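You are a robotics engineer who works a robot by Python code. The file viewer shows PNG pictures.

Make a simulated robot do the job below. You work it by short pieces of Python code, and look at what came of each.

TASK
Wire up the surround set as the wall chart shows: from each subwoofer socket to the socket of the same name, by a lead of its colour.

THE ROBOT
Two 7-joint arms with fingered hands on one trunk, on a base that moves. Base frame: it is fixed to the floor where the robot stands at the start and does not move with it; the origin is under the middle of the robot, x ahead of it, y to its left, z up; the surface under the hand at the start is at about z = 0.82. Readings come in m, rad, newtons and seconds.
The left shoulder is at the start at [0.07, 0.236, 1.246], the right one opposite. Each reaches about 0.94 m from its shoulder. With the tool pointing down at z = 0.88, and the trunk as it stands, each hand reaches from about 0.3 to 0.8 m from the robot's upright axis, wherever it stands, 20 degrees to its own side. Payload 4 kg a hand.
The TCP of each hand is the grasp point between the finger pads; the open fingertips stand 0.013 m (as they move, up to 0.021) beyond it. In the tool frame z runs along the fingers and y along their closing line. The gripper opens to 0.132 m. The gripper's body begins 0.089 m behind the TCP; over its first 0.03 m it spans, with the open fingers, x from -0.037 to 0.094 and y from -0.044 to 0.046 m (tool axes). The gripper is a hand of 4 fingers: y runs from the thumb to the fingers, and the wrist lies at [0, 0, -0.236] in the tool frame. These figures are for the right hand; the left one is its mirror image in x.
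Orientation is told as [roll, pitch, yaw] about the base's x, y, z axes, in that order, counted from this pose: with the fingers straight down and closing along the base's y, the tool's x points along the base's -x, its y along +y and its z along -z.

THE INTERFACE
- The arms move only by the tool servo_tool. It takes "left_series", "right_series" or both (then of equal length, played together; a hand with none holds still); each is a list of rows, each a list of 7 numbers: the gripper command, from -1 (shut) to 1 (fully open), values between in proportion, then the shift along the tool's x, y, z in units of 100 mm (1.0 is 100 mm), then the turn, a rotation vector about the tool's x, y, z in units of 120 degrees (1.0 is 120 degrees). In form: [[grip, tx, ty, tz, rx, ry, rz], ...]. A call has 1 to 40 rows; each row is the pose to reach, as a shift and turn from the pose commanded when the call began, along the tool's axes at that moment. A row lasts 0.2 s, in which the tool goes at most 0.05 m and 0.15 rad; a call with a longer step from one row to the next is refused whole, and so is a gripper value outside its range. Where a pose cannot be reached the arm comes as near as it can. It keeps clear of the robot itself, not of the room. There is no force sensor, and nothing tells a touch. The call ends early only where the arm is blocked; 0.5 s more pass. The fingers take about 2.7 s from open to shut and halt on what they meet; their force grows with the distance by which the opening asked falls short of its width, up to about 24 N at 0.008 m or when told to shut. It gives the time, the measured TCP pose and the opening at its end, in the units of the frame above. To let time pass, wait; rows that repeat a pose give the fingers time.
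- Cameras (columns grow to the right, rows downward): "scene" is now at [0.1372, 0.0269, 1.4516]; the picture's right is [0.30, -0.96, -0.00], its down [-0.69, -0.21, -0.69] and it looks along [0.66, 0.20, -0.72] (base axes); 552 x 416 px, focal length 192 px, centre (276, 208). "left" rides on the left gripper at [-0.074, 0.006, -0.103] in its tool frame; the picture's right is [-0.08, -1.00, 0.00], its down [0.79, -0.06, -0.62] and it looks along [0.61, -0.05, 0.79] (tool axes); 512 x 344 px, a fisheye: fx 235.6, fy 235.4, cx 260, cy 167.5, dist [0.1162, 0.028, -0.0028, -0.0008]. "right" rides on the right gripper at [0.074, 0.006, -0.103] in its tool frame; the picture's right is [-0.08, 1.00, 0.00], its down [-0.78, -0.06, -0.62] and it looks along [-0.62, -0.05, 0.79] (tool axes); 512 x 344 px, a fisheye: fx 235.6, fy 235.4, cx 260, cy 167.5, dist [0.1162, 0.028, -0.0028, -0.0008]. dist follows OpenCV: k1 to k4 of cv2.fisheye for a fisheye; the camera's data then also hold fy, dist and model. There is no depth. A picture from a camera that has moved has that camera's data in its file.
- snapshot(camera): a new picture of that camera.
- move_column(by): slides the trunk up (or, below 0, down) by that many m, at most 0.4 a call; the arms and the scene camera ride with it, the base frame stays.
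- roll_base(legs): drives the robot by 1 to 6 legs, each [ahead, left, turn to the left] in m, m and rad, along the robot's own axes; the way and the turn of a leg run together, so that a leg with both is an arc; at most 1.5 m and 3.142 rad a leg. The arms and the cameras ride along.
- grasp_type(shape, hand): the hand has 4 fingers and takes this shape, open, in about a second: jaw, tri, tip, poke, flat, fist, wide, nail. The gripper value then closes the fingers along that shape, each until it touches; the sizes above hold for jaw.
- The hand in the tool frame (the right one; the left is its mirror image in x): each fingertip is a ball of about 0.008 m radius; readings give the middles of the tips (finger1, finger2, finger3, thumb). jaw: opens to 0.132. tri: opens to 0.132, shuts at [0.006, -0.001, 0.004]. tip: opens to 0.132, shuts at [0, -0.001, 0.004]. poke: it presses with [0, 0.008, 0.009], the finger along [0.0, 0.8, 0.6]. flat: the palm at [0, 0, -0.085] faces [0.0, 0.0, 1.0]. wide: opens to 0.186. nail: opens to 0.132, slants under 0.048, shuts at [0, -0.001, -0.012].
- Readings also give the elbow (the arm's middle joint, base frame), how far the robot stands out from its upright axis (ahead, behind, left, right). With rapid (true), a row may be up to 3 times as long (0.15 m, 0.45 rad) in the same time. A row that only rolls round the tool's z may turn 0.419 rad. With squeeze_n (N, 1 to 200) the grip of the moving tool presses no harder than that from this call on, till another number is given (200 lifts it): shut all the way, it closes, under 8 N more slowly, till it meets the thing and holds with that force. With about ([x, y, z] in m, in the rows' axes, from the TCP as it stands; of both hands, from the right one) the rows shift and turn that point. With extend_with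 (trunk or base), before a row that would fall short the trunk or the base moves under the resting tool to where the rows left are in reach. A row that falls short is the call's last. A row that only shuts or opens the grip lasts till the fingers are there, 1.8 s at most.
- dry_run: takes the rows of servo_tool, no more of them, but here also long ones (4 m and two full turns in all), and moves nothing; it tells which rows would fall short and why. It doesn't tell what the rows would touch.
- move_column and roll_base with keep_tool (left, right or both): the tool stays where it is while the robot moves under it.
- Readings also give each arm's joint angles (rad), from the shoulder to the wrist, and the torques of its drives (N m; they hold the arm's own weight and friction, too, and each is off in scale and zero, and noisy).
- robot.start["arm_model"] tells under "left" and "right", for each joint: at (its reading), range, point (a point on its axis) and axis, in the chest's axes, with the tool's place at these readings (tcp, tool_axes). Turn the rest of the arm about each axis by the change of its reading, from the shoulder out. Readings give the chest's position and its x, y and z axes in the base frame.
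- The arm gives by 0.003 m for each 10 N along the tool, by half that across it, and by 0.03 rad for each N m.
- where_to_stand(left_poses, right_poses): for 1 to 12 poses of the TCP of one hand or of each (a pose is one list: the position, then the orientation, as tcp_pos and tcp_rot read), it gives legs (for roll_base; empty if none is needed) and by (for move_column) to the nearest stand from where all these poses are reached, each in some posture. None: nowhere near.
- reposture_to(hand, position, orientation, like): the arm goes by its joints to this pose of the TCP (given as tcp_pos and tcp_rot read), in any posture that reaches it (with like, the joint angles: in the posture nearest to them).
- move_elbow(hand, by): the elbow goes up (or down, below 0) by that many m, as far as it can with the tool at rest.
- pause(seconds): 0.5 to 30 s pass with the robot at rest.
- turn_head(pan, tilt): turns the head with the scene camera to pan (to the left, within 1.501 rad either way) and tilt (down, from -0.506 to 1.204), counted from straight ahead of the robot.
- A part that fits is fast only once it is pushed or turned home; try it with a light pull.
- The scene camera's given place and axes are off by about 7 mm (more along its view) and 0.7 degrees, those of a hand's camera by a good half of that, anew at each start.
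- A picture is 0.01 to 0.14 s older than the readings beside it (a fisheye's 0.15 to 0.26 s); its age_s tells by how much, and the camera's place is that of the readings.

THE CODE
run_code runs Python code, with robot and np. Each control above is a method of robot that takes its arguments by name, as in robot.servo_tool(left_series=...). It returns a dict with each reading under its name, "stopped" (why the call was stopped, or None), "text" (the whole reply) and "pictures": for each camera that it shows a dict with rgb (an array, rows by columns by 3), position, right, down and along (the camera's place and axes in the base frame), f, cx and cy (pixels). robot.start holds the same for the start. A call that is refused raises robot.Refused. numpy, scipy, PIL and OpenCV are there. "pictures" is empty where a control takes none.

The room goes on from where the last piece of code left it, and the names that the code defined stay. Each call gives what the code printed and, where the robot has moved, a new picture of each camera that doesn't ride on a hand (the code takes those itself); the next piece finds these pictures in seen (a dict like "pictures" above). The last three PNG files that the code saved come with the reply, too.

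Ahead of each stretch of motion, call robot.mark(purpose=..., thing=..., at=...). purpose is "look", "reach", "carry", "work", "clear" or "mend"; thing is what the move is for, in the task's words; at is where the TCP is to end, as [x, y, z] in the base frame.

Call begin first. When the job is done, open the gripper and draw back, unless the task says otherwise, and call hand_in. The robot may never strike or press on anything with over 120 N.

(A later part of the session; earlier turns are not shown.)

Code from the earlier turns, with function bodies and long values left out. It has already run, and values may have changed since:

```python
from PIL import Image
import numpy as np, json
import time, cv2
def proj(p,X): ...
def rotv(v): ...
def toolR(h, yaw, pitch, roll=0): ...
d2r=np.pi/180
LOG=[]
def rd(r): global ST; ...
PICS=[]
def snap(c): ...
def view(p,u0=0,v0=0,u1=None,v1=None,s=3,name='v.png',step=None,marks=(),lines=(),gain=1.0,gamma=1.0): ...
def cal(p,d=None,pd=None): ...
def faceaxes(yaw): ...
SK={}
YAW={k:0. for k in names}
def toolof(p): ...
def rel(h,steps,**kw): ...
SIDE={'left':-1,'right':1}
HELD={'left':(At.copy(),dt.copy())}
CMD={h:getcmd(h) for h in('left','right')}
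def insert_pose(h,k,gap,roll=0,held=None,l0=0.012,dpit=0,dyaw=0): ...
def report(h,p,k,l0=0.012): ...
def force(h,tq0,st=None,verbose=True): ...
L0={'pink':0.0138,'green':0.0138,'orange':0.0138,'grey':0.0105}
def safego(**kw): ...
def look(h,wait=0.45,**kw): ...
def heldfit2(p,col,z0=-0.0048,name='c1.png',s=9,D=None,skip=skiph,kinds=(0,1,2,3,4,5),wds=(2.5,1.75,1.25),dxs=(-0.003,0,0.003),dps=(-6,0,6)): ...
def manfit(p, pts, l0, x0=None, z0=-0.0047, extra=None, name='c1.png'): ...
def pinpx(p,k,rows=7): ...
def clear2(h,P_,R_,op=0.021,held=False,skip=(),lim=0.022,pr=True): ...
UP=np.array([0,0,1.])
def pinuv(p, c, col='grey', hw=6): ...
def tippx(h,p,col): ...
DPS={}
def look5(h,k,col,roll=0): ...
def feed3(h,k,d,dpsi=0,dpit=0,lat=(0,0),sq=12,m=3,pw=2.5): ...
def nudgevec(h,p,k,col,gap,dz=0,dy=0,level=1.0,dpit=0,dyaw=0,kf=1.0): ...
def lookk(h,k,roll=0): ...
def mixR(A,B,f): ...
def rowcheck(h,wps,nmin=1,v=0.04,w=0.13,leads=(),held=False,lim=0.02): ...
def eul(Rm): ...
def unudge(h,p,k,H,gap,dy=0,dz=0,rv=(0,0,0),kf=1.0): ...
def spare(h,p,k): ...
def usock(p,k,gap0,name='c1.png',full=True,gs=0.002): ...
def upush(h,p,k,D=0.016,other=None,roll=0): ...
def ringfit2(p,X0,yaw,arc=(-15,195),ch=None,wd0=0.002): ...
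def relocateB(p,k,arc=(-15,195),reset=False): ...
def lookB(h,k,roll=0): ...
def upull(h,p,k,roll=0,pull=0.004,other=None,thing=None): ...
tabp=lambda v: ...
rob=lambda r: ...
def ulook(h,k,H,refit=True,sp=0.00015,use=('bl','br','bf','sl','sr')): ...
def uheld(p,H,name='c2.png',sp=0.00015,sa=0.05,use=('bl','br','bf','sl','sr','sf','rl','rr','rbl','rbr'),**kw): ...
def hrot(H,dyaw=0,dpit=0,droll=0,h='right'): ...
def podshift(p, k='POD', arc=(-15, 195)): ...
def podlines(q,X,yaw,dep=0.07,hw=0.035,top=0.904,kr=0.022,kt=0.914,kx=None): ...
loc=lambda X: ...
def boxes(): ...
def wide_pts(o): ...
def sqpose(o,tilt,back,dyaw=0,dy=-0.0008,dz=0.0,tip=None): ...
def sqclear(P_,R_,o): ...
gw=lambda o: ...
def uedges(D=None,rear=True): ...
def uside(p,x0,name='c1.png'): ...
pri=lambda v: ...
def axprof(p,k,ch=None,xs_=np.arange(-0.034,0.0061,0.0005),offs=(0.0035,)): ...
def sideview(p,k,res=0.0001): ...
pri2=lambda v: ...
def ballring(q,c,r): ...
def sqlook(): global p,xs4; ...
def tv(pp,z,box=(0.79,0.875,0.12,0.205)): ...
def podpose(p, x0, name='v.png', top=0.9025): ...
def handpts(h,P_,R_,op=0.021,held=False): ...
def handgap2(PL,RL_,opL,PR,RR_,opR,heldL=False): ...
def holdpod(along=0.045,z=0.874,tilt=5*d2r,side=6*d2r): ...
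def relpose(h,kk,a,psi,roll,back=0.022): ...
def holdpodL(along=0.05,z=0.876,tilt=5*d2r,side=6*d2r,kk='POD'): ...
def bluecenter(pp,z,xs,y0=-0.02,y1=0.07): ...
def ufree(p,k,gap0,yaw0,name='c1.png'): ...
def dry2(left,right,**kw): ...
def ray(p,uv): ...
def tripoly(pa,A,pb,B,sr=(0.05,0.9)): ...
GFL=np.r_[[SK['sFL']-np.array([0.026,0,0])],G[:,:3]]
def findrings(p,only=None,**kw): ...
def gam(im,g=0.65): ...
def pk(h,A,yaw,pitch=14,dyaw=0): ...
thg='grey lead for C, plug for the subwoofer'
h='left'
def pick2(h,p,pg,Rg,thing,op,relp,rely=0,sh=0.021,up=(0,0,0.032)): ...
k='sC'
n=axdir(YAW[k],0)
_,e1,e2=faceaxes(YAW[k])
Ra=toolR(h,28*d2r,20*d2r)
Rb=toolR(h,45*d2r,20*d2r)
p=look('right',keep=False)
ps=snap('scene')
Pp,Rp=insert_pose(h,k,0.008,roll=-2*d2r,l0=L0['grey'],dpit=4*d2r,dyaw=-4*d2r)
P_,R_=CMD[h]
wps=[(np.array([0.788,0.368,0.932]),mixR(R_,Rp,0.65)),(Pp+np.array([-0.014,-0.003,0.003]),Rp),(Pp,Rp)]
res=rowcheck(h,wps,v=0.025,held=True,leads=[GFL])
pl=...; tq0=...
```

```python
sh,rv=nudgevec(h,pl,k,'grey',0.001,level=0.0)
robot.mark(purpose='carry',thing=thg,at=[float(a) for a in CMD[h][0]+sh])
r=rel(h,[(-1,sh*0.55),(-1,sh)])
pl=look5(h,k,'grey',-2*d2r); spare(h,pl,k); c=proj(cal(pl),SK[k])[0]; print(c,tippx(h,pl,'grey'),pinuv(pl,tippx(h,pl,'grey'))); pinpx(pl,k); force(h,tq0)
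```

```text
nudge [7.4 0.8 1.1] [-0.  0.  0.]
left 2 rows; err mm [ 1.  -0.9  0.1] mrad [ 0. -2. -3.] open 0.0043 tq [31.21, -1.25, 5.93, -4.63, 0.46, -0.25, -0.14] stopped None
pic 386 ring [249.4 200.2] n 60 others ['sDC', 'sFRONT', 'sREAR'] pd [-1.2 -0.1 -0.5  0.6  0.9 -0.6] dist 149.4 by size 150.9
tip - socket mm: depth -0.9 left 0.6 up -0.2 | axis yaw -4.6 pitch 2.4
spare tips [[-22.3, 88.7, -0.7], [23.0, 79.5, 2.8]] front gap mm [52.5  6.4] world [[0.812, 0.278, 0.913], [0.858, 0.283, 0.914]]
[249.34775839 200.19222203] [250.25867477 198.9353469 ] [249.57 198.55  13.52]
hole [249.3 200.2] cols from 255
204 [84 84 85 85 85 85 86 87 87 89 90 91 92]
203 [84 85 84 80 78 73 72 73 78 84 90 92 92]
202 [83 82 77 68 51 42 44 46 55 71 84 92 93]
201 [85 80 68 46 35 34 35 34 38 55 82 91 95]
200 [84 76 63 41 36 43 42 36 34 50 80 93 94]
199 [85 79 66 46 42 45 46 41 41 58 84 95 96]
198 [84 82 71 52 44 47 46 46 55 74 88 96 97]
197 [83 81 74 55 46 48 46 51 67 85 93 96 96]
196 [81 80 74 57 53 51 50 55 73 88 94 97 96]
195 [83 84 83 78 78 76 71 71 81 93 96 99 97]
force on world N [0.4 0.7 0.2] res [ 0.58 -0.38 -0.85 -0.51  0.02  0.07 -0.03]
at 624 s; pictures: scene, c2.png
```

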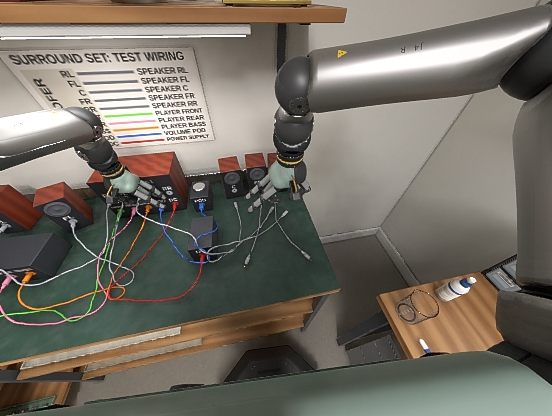

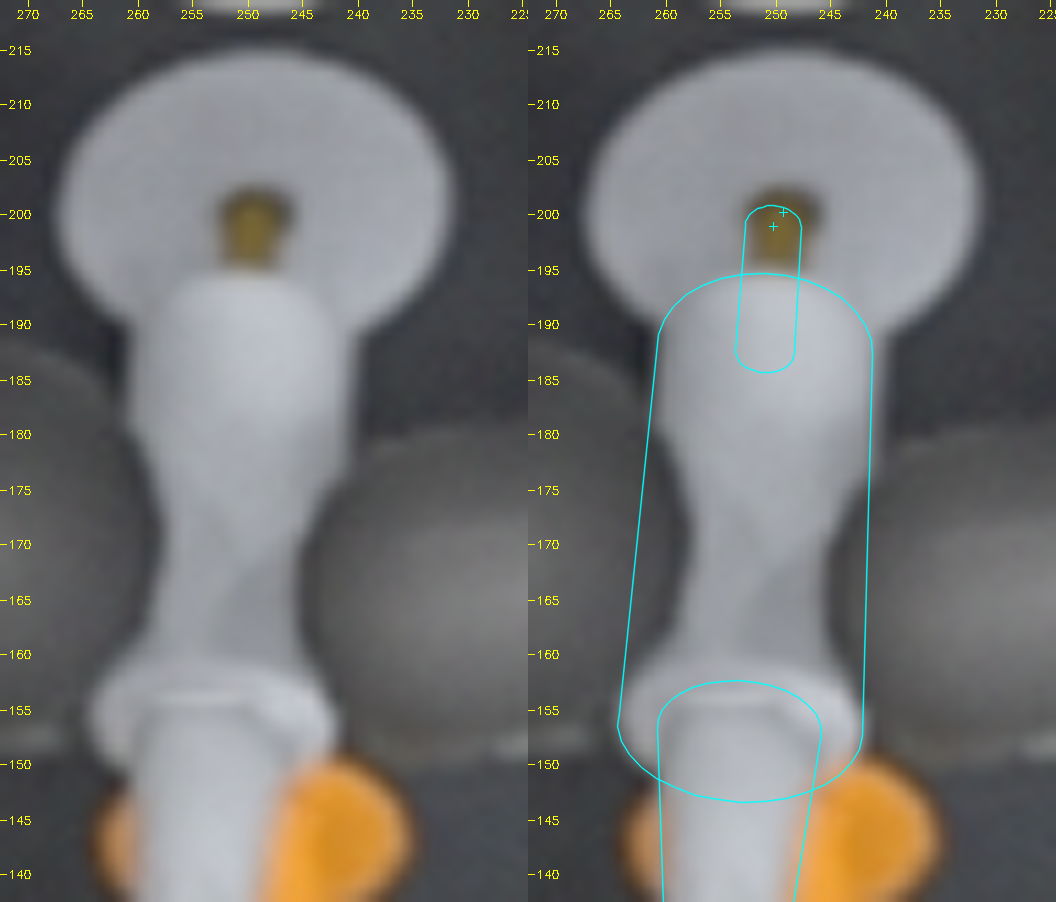

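```python
robot.mark(purpose='work',thing=thg,at=[float(a) for a in CMD[h][0]+n*0.006])
r=feed3(h,k,0.0035,lat=(-0.0003,0.0001),m=2)
pl=look5(h,k,'grey',-2*d2r); spare(h,pl,k); c=proj(cal(pl),SK[k])[0]; print(c,tippx(h,pl,'grey'),pinuv(pl,c)); pinpx(pl,k); force(h,tq0)
```

```text
left 2 rows; err mm [ 0.3 -0.4  0.9] mrad [ 0. -2. -4.] open 0.0042 tq [31.16, -1.6, 6.81, -4.75, 0.89, -0.18, -0.18] stopped None
pic 387 ring [249.1 196.6] n 59 others ['sDC', 'sFRONT', 'sREAR', 'sRL'] pd [-1.3  0.2 -0.   0.7  0.6 -0.9] dist 147.2 by size 148.4
tip - socket mm: depth 2.2 left 0.6 up 0.1 | axis yaw -4.6 pitch 2.4
spare tips [[-22.3, 88.7, -0.7], [23.0, 79.5, 2.8]] front gap mm [49.3  3.2] world [[0.815, 0.278, 0.914], [0.861, 0.283, 0.914]]
[249.11013413 196.55039572] [250.25889976 198.93550044] [249.44 195.22  10.83]
hole [249.1 196.6] cols from 255
200 [82 82 82 80 81 80 80 79 81 85 87 89 88]
199 [83 83 79 74 68 58 54 57 65 77 85 87 88]
198 [83 80 72 61 49 37 31 32 42 60 79 88 91]
197 [80 76 64 42 35 37 35 30 26 43 72 85 90]
196 [79 72 59 39 36 44 43 41 35 43 72 85 91]
195 [79 72 64 53 46 47 46 47 50 60 81 91 95]
194 [79 74 66 54 47 46 46 51 64 79 88 94 98]
193 [78 74 68 57 54 54 52 57 72 88 93 93 97]
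192 [81 82 82 80 80 84 81 79 86 93 94 94 96]
191 [ 90  95  99 101 106 110 109 108 106 104 100  97  98]
force on world N [ 1.6 -0.1  0.2] res [ 0.15 -0.11 -0.54 -0.67  0.02  0.07 -0.07]
at 625 s; pictures: scene, c2.png
```

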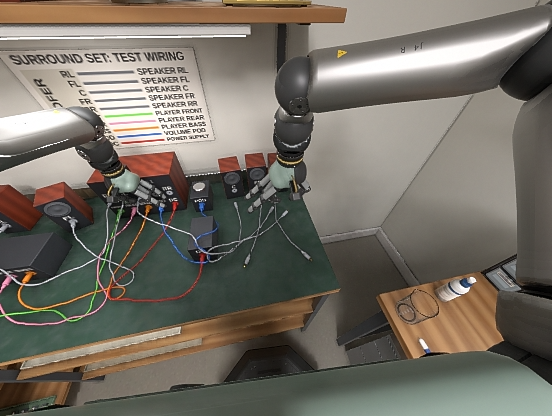

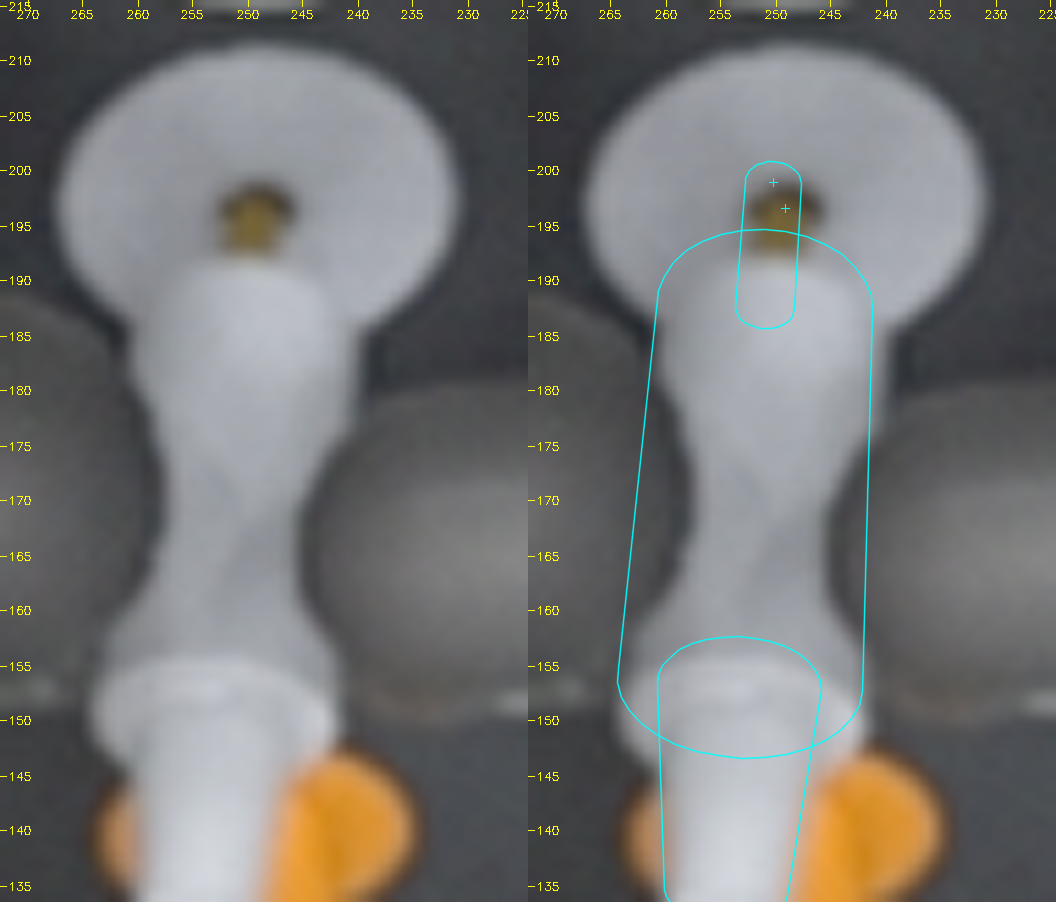

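```python
robot.mark(purpose='mend',thing=thg,at=[float(a) for a in CMD[h][0]])
r=rel(h,[(-1,-n*0.0012+e2*0.0002),(-1,-n*0.0012+e2*0.0008-e1*0.0002)])
pl=lookk(h,k,-2*d2r); HELD[h]=(HELD[h][0]-HELD[h][1]*0.0025,HELD[h][1]); heldfit2(pl,'grey',name='c1.png',D=DPS['grey'],dxs=(-0.0015,0,0.0015),dps=(-3,0,3))
pl=look5(h,k,'grey',-2*d2r); spare(h,pl,k); c=proj(cal(pl),SK[k])[0]; print(c,tippx(h,pl,'grey'),pinuv(pl,c)); pinpx(pl,k); force(h,tq0)
```

```text
left 2 rows; err mm [ 1.5 -0.5 -0.5] mrad [ 0. -2. -3.] open 0.0043 tq [30.67, -1.14, 5.93, -3.94, 0.09, 0.01, -0.13] stopped None
pic 388 ring [249.2 195.7] n 60 others ['sFRONT', 'sREAR', 'sRL'] pd [-0.6  0.4 -0.2  1.3  0.2 -0.2] dist 147.3 by size 148.7
held: score 24 of 45; in tool [17.9 -1.1 -2. ] rel pitch 9.6 yaw 0.6 axis at x=0 [ 0.  -1.3 -5. ]
pic 389 ring [249.2 195.7] n 58 others ['sFRONT', 'sREAR', 'sRL'] pd [-0.6  0.4 -0.2  1.2  0.2 -0.2] dist 147.3 by size 148.8
tip - socket mm: depth 0.7 left 0.1 up -3.0 | axis yaw -5.6 pitch -4.7
spare tips [[-22.6, 86.1, 0.0], [23.0, 78.6, 2.7]] front gap mm [49.   2.8] world [[0.815, 0.28, 0.913], [0.861, 0.284, 0.915]]
[249.22246662 195.68947118] [249.41823071 192.74714868] [249.46 194.42  11.23]
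hole [249.2 195.7] cols from 255
199 [84 85 84 82 80 78 77 77 80 84 86 84 86]
198 [85 86 82 75 65 58 55 56 65 77 85 86 88]
197 [84 81 73 57 40 32 30 31 42 62 80 85 89]
196 [82 77 64 41 33 37 36 31 28 45 75 86 90]
195 [79 74 61 43 40 42 42 37 32 45 75 87 92]
194 [80 76 68 51 43 44 44 43 48 62 81 92 95]
193 [81 80 72 54 46 46 44 48 63 80 88 92 97]
192 [81 81 76 63 57 57 53 57 73 87 90 92 97]
191 [82 86 85 81 82 84 82 82 88 92 91 92 98]
190 [ 87  93  97 101 106 108 110 108 107 104  98  96  99]
force on world N [-1.2  0.1  0.2] res [ 0.54 -0.27 -0.7  -0.3   0.02  0.05 -0.02]
at 626 s; pictures: scene, c1.png, c2.png
```

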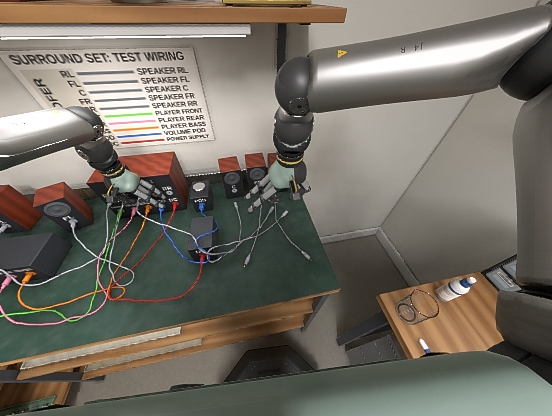

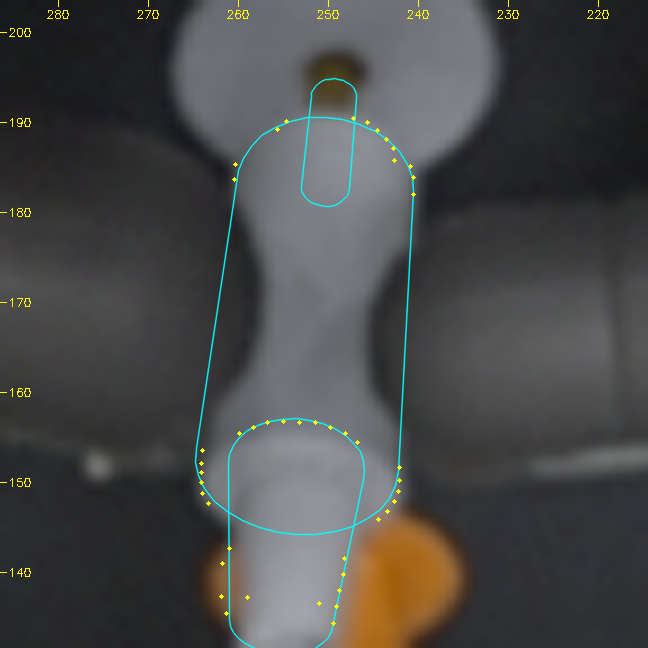

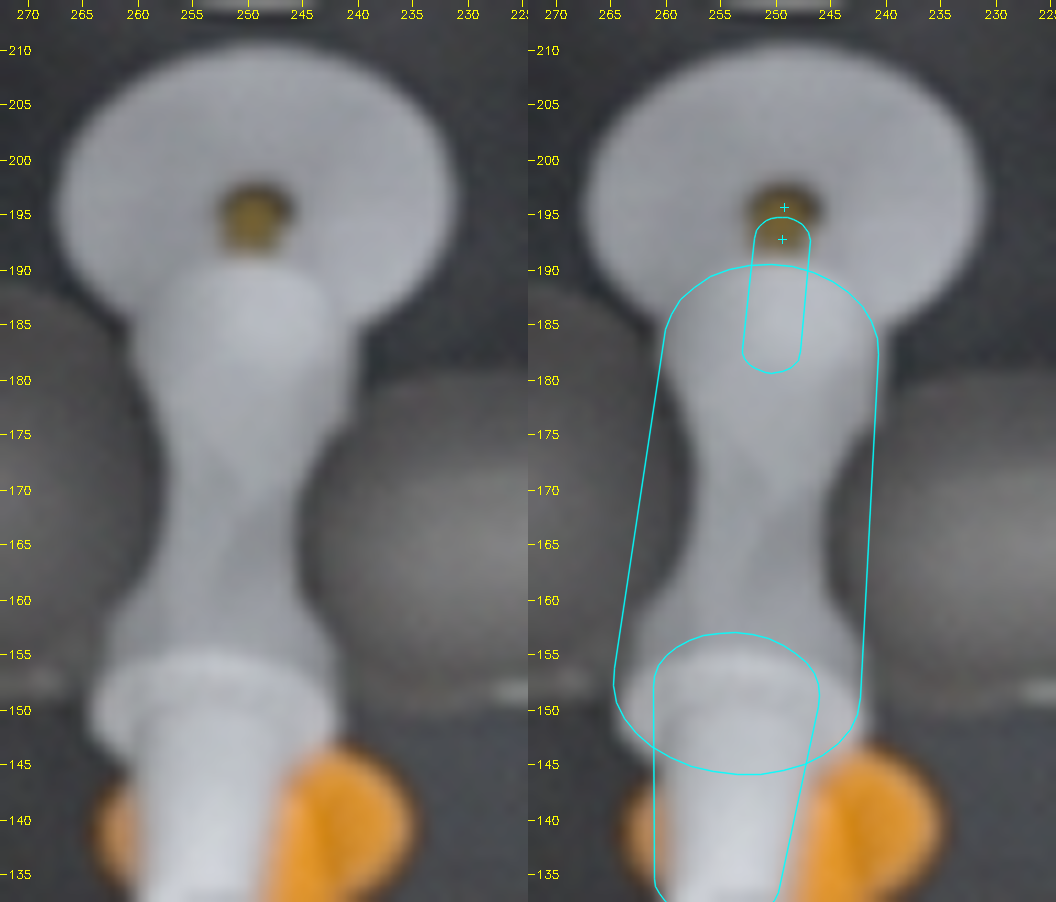

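```python
sel=[pp for pp in PICS if pp['cam']=='left' and 305<pp['st']['time']<311]; seenT=set(); ims=[]
def cropk(pp,kk,s=11):
    c=proj(cal(pp),SK[kk])[0]; u,v=int(round(c[0])),int(round(c[1])); im=view(pp,u-13,v-48,u+13,v+12,s,None,gamma=0.65,gain=1.2,step=5); cv2.putText(im,'%d t%.1f'%(pp['id'],pp['st']['time']),(40,im.shape[0]-8),0,0.5,(0,255,255),1); return im
for pp in sel:
    if pp['st']['time'] in seenT: continue
    seenT.add(pp['st']['time']); ims.append(cropk(pp,'sFL')); print(pp['id'],pp['st']['time'],pp['st']['left_tcp_pos'],proj(cal(pp),SK['sFL'])[0].round(1))
Image.fromarray(np.concatenate(ims[1:6],1)).save('c1.png')
Image.fromarray(np.concatenate([cropk(PICS[i],'sC') for i in(386,387,389)],1)).save('c2.png')
for pp in sel[-3:]: print(pp['id']); pinpx(pp,'sFL')
```

```text
198 305.3 [0.8303, 0.4109, 0.9179] [251.6 204.5]
199 306.3 [0.838, 0.4089, 0.9191] [254.5 201.9]
200 307.2 [0.8413, 0.4126, 0.9186] [250.6 197.4]
201 308.1 [0.8409, 0.4102, 0.9194] [252.1 196.4]
202 309.2 [0.8452, 0.4114, 0.9205] [253.4 191.6]
203 310.1 [0.8485, 0.4112, 0.9208] [253.  190.3]
201
hole [252.1 196.4] cols from 258
200 [ 93  93  93  92  91  91  88  91  96 100  99 103 104]
199 [ 93  92  89  86  77  73  73  78  86  92  99 103 104]
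198 [ 92  90  82  71  60  55  58  61  68  81  94 102 105]
197 [ 91  83  67  52  47  51  54  52  51  67  85  99 105]
196 [ 90  81  67  58  65  73  75  69  63  69  83  97 104]
195 [ 90  91  93  99 111 115 115 112 103  97  98 103 106]
194 [ 99 106 114 121 125 127 126 126 125 120 114 110 107]
193 [106 113 119 123 127 127 129 130 130 127 122 117 111]
192 [106 113 117 124 127 129 131 133 132 129 126 122 115]
191 [106 111 116 122 126 130 131 132 131 129 126 121 118]
202
hole [253.4 191.6] cols from 259
195 [81 77 76 79 78 75 76 80 82 86 86 87 87]
194 [85 82 79 79 81 83 83 86 85 87 89 88 88]
193 [ 85  86  89  92  97  99 101 103 101 100  96  93  90]
192 [ 88  92  95 101 106 109 111 110 112 109 106 100  94]
191 [ 90  94  98 103 106 109 110 111 113 113 111 108 100]
190 [ 91  96  98 102 106 108 110 111 111 113 112 110 107]
189 [ 91  96 100 103 107 109 111 113 114 114 113 111 108]
188 [ 91  98 100 103 107 111 113 114 115 114 113 112 107]
187 [ 93  95  99 103 107 110 113 114 115 114 116 111 109]
186 [ 92  95 100 103 106 110 113 114 114 115 114 112 109]
203
hole [253.  190.3] cols from 259
194 [76 76 78 81 85 88 89 90 92 92 93 94 93]
193 [ 76  79  84  90  96  99 100 100 100  99  96  95  93]
192 [ 81  85  92  96 102 106 107 106 107 107 103 100  96]
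191 [ 86  90  93  99 103 105 107 109 111 110 108 105 102]
190 [ 88  92  95  98 101 106 107 108 110 111 110 110 106]
189 [ 89  93  96  99 104 105 107 109 111 111 110 110 107]
188 [ 89  92  97 100 103 107 109 109 112 112 112 110 106]
187 [ 89  93  96 100 104 107 109 111 112 113 113 111 108]
186 [ 88  92  96  99 103 107 109 112 113 114 114 111 108]
185 [ 87  94  96 100 104 107 111 111 112 114 113 111 108]
at 626 s; pictures: c1.png, c2.png
```

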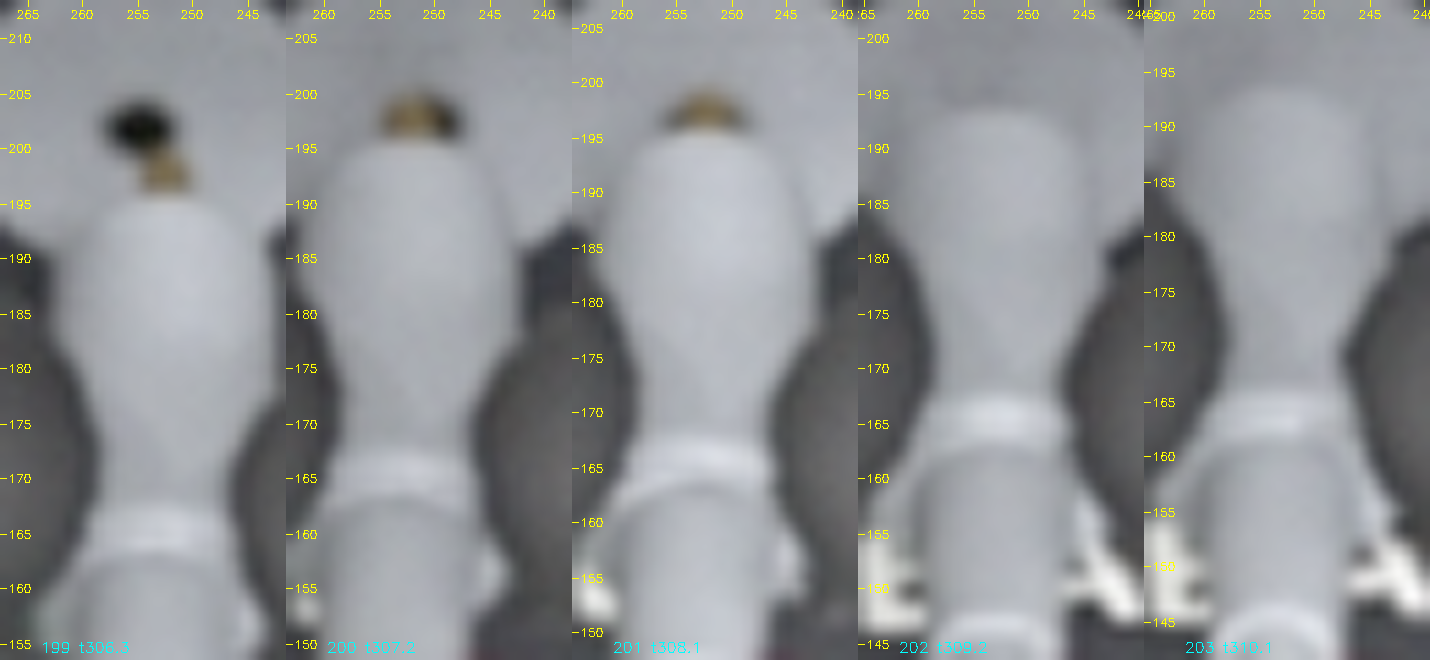

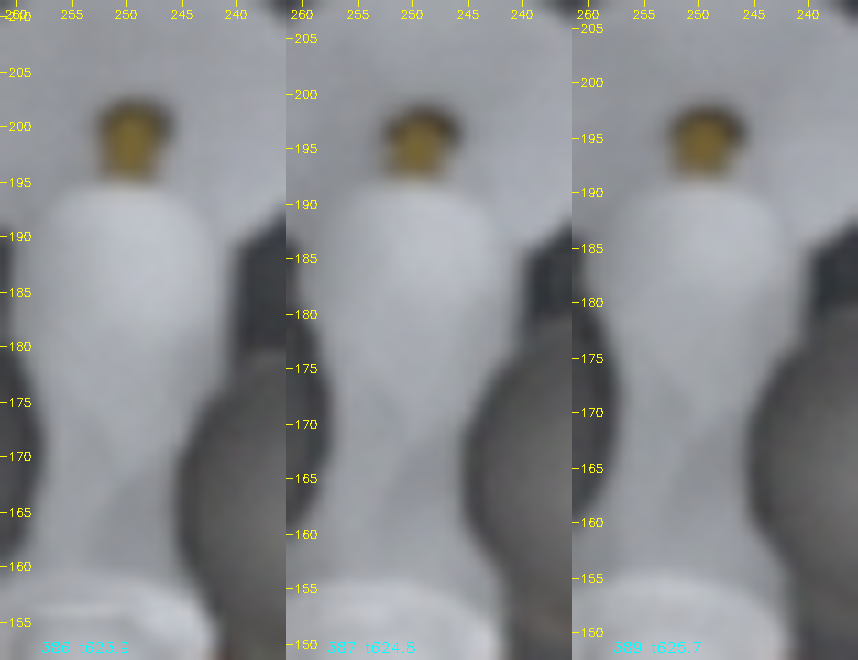

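```python
r=rel(h,[(-1,-n*0.0032)])
pl=lookk(h,k,-2*d2r); view(pl,232,128,272,212,12,'c3.png',gamma=0.9,gain=1.3,step=5)
heldfit2(pl,'grey',name='c1.png',D=DPS['grey'],dxs=(-0.002,-0.001,0),dps=(-7,-4,0)); report(h,pl,k,L0['grey']); c=tippx(h,pl,'grey'); print(proj(cal(pl),SK[k])[0],c,pinuv(pl,c)); print(ST['left_fingertips'])
```

```text
left 1 rows; err mm [ 0.5 -0.1  1.7] mrad [ 0. -3. -3.] open 0.0044 tq [30.15, -1.79, 6.44, -3.91, 0.31, 0.01, -0.13] stopped None
pic 390 ring [249.1 198. ] n 60 others ['sFRONT', 'sREAR'] pd [-0.6  0.1 -1.2  0.8  0.5 -0.6] dist 150.3 by size 151.6
held: score 27 of 50; in tool [17.9 -1.  -2.1] rel pitch 9.1 yaw 1.0 axis at x=0 [ 0.  -1.3 -5. ]
tip - socket mm: depth -2.6 left 0.0 up -2.0 | axis yaw -6.0 pitch -4.2
[249.13699185 197.99382607] [249.04707932 192.98106259] [249.59 195.29  14.6 ]
[[-0.023, 0.0851, 0.0011], [0.0005, 0.0104, -0.0099], [0.0225, 0.0791, 0.0034], [0.0007, -0.013, -0.0123]]
at 626 s; pictures: scene, c3.png, c1.png
```

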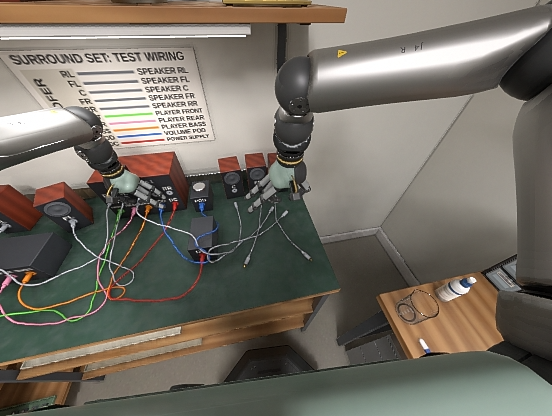

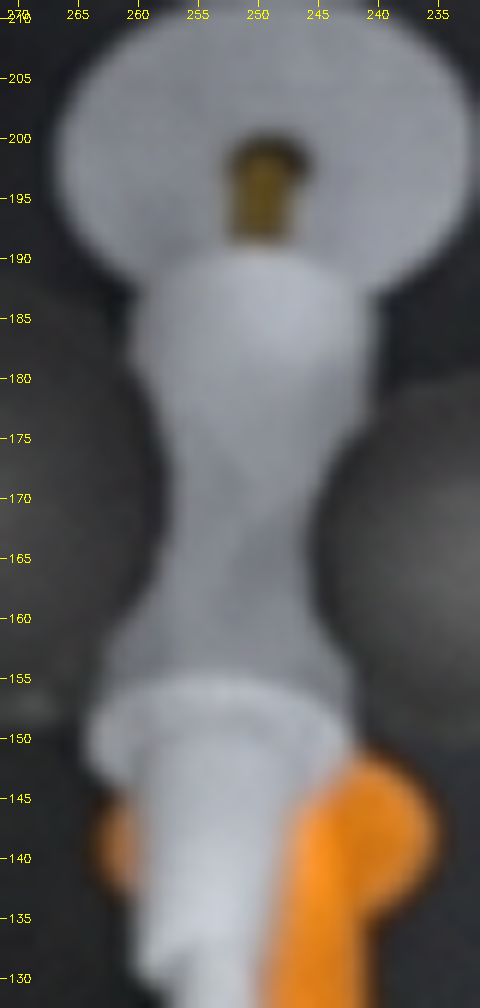

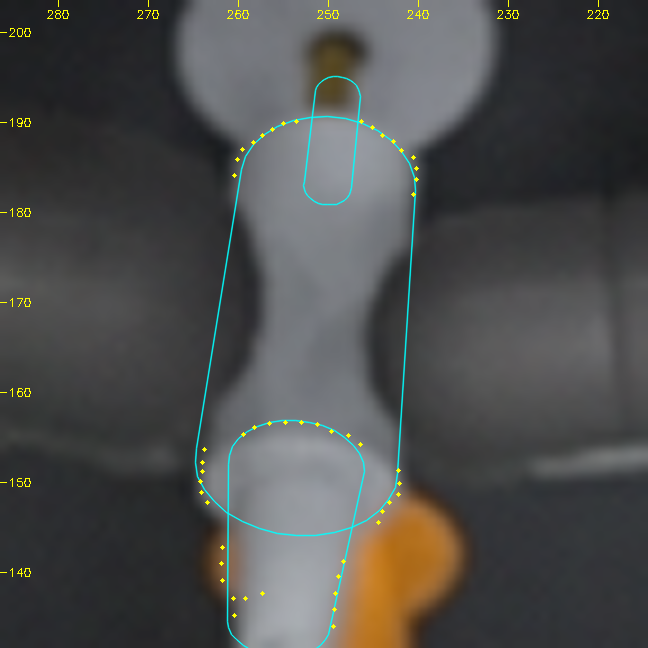

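```python
HELD[h]=(np.array([0.0168,-0.0013,-0.0052]),np.array([1.,0,-0.02])/np.linalg.norm([1,0,-0.02]))
x=manfit(pl,{'front':(250.4,191.0),'tip':(249.5,196.9),'rel':(253.3,151.5),'end':(254,132.5),'L':(264.2,149.5),'R':(242.0,149.5)},L0['grey'],z0=-0.0048)
pl=look5(h,k,'grey',-2*d2r); spare(h,pl,k); P_,R_=toolof(pl); clear2(h,P_,R_,0.005,True)
G0=P_+R_@np.array([0,-0.0013,-0.0048]); print('pinch rel socket (n,e1,e2)',np.array([(G0-SK[k])@a for a in(n,e1,e2)]).round(4))
for dps,dpi in((2,3),(3,4),(3,6),(5,5)):
    rv=-UP*dps*d2r-e1*dpi*d2r; Rn=rotv(rv)@R_; Gn=SK[k]-n*(0.0168+0.0055); print(dps,dpi,end=' '); clear2(h,Gn-Rn@np.array([0,-0.0013,-0.0048]),Rn,0.005,True)
```

```text
res [-0.3  0.9  0.5 -0.8 -0.7  2.4  0.4 -2.   0.3 -0.2 -0.2 -0.9  0.5] sd [0.4 0.2 0.4] [0.5 0.7]
in tool [17.2 -1.3 -4.3] rel pitch 1.0 yaw -0.5
pic 391 ring [249.2 198. ] n 60 others ['sFRONT', 'sREAR'] pd [-0.6  0.1 -1.2  0.8  0.5 -0.6] dist 150.3 by size 151.6
tip - socket mm: depth -3.4 left 0.6 up 1.6 | axis yaw -4.8 pitch 3.9
spare tips [[-23.0, 85.1, 1.1], [22.5, 79.1, 3.4]] front gap mm [52.3  6.4] world [[0.812, 0.281, 0.913], [0.858, 0.283, 0.915]]
clear sBASS f3P 7 | plug sFL thD 10
pinch rel socket (n,e1,e2) [-0.0306  0.003  -0.0001]
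2 3 clear sBASS f3 3 | plug sFL thD 11
3 4 clear sBASS f3 4 | plug sFL thD 11
3 6 clear sBASS f3 4 | plug sFL thD 11
5 5 clear sBASS f3D 8 | plug sFL thD 11
at 626 s; pictures: c2.png
```

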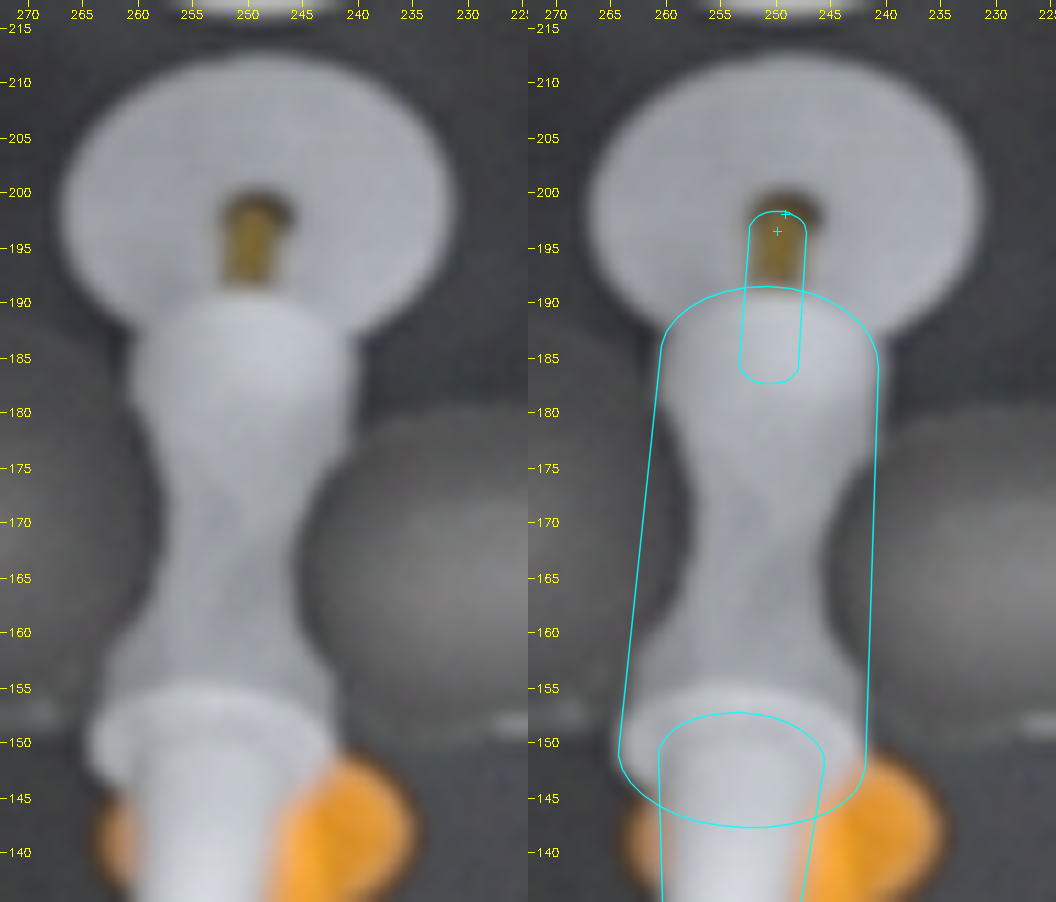

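```python
robot.mark(purpose='work',thing=thg,at=[float(a) for a in CMD[h][0]+n*0.004])
Pb=toolof(pl)[0]
r=feed3(h,k,0.0045,lat=(-0.0004,0.0004),m=2)
pl=look5(h,k,'grey',-2*d2r); spare(h,pl,k); c=proj(cal(pl),SK[k])[0]; print(c,tippx(h,pl,'grey'),pinuv(pl,c),((toolof(pl)[0]-Pb)*1000).round(1)); pinpx(pl,k); force(h,tq0)
```

```text
left 2 rows; err mm [0.5 0.5 0.1] mrad [ 0. -2. -3.] open 0.0044 tq [31.81, -1.65, 6.77, -3.97, 0.76, -0.03, -0.17] stopped None
pic 392 ring [250.3 193.9] n 60 others ['sFRONT', 'sREAR', 'sRL'] pd [-0.7 -0.5  0.4  0.8 -0.1 -0.4] dist 147.4 by size 149.7
tip - socket mm: depth 0.5 left -0.3 up 1.7 | axis yaw -4.8 pitch 3.9
spare tips [[-23.0, 85.1, 1.1], [22.5, 79.1, 3.4]] front gap mm [48.5  2.7] world [[0.816, 0.281, 0.913], [0.862, 0.283, 0.915]]
[250.31994602 193.94094935] [249.83145214 196.47549238] [250.59 192.63   9.95] [ 3.8 -0.8  0.1]
hole [250.3 193.9] cols from 256
197 [ 84  85  86  86  86  84  86  91  96  99  99 100 101]
196 [ 86  84  83  78  65  62  61  69  78  90 100 103 102]
195 [ 83  80  70  56  39  36  37  37  49  72  95 101 103]
194 [ 82  76  63  39  32  35  35  33  35  56  89 103 108]
193 [ 81  77  64  43  39  41  41  40  41  60  92 105 108]
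192 [ 82  78  68  52  42  43  43  46  58  80 100 109 110]
191 [ 81  79  69  57  46  46  44  54  78  99 110 111 111]
190 [ 82  81  76  69  62  64  61  68  89 109 113 112 113]
189 [ 85  87  91  93  92  95  91  91 101 111 110 111 113]
188 [ 94 101 107 115 119 122 123 121 119 116 113 111 113]
force on world N [ 0.9 -0.7  0.8] res [ 0.7  -0.01 -0.72 -0.11  0.03  0.05 -0.06]
at 627 s; pictures: scene, c2.png
```

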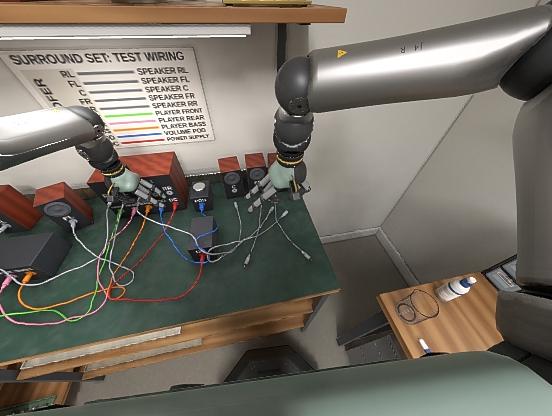

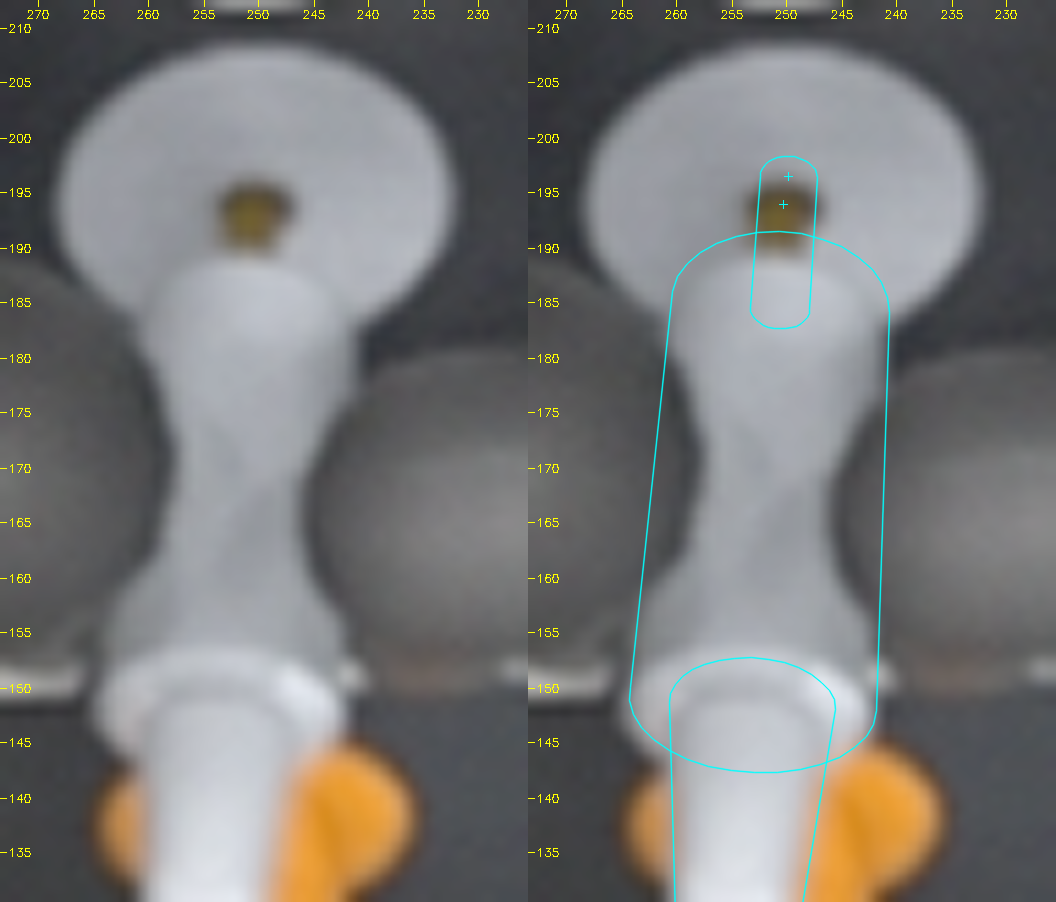

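```python
def swivel(h,k,d,lat,dpsi,dpit,m=3,sq=12,piv=(0,0,-0.004)):
    n,e1,e2=faceaxes(YAW[k]); c0,Rc=CMD[h]; st=[]; pv=Rc@np.array(piv); l=e1*lat[0]+e2*lat[1]
    for j in range(1,m+1):
        f=j/m; rv=(UP*SIDE[h]*dpsi-e1*dpit)*f; st.append((-1,n*d*f+l*f+pv-rotv(rv)@pv,rv))
    return rel(h,st,squeeze_n=sq)
Pb=toolof(pl)[0]
r=swivel(h,k,0.0018,(-0.0021,0.0023),2.5*d2r,2*d2r,m=4)
pl=look5(h,k,'grey',-2*d2r); spare(h,pl,k); c=proj(cal(pl),SK[k])[0]; print(c,tippx(h,pl,'grey'),pinuv(pl,c),((toolof(pl)[0]-Pb)*1000).round(1)); pinpx(pl,k); force(h,tq0); clear2(h,*toolof(pl),0.005,True)
```

```text
left 4 rows; err mm [ 3.5 -0.8  0.2] mrad [-1.  1. -3.] open 0.0 tq [30.37, -1.3, 6.45, -3.4, 0.43, -0.07, -0.11] stopped None
pic 393 ring [256.4 186.2] n 50 others ['sBASS', 'sDC', 'sFRONT', 'sPOD', 'sREAR', 'sRL'] pd [-1.7 -0.3  0.2  0.1  1.4 -0.4] dist 148.0 by size 148.9
tip - socket mm: depth 2.7 left -4.4 up 5.7 | axis yaw -7.4 pitch 5.6
spare tips [[-22.9, 98.7, -8.9], [23.8, 101.8, -11.1]] front gap mm [52.4  7.1] world [[0.812, 0.265, 0.925], [0.857, 0.256, 0.932]]
[256.38966237 186.25187435] [249.83761244 196.48060168] [0. 0. 0.] [ 2.5 -2.8  3.3]
hole [256.4 186.3] cols from 262
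190 [ 95  96  97  96  94  93  91  94  97  98  98 100  99]
189 [ 96  98  96  88  80  72  70  77  86  95  99 100 101]
188 [ 91  96  86  66  48  35  31  40  62  84  98 101 103]
187 [ 67  80  72  41  17   6   4  13  33  63  92 101 103]
186 [ 39  49  44  25   8   3   3   2  22  54  87 102 103]
185 [ 28  29  30  25  20  15  13  18  37  67  92 101 102]
184 [ 29  29  30  29  26  25  34  48  66  85  99 102 102]
183 [ 30  30  28  29  27  28  41  67  89  98 100  99  98]
182 [ 30  30  30  28  27  27  36  61  88 100 100  97  95]
181 [33 32 31 29 29 26 27 43 69 91 98 96 94]
force on world N [ 0.1 -0.2 -0.8] res [ 0.49 -0.11 -0.33  0.21  0.01 -0.    0.  ]
clear sBASS f3P 5 | plug sFL thD 14
at 629 s; pictures: scene, c2.png
```

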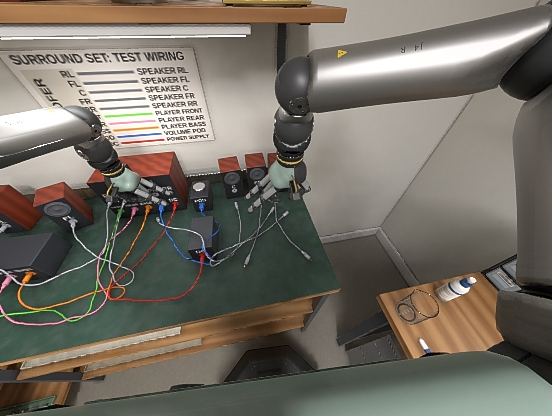

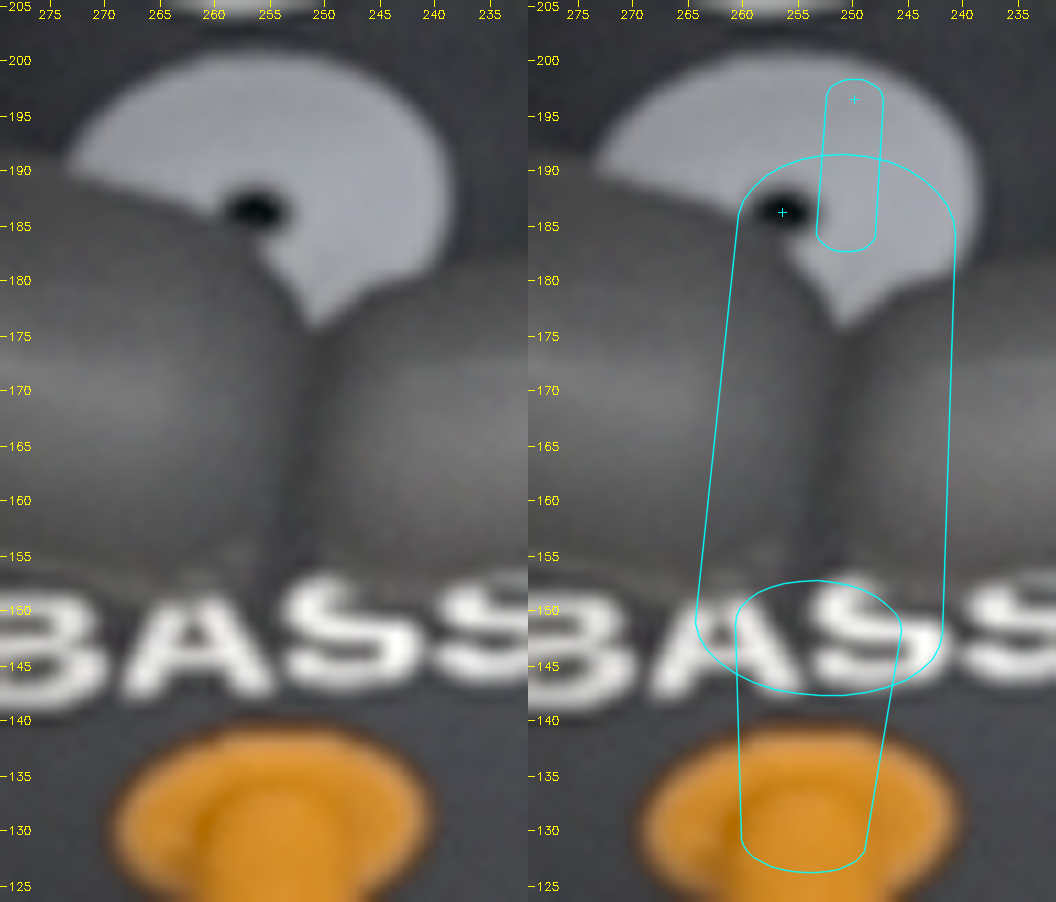

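```python
view(pl,0,0,512,344,2.2,'c1.png',gamma=0.7)
ps=snap('scene'); view(ps,110,170,270,300,7,'c3.png',gamma=0.7)
p=look('right',keep=False); view(p,380,0,512,200,5,'c2.png',gamma=0.7)
```

```text
pic 395 pd [ 0.4  0.4  0.4 -0.  -1.7  1.3] {'FR': [0.0, 0.1], 'RR': [0.1, 0.2], 'sFR': [-0.1, 0.0], 'sRR': [0.0, -0.2]}
at 629 s; pictures: c1.png, c3.png, c2.png
```

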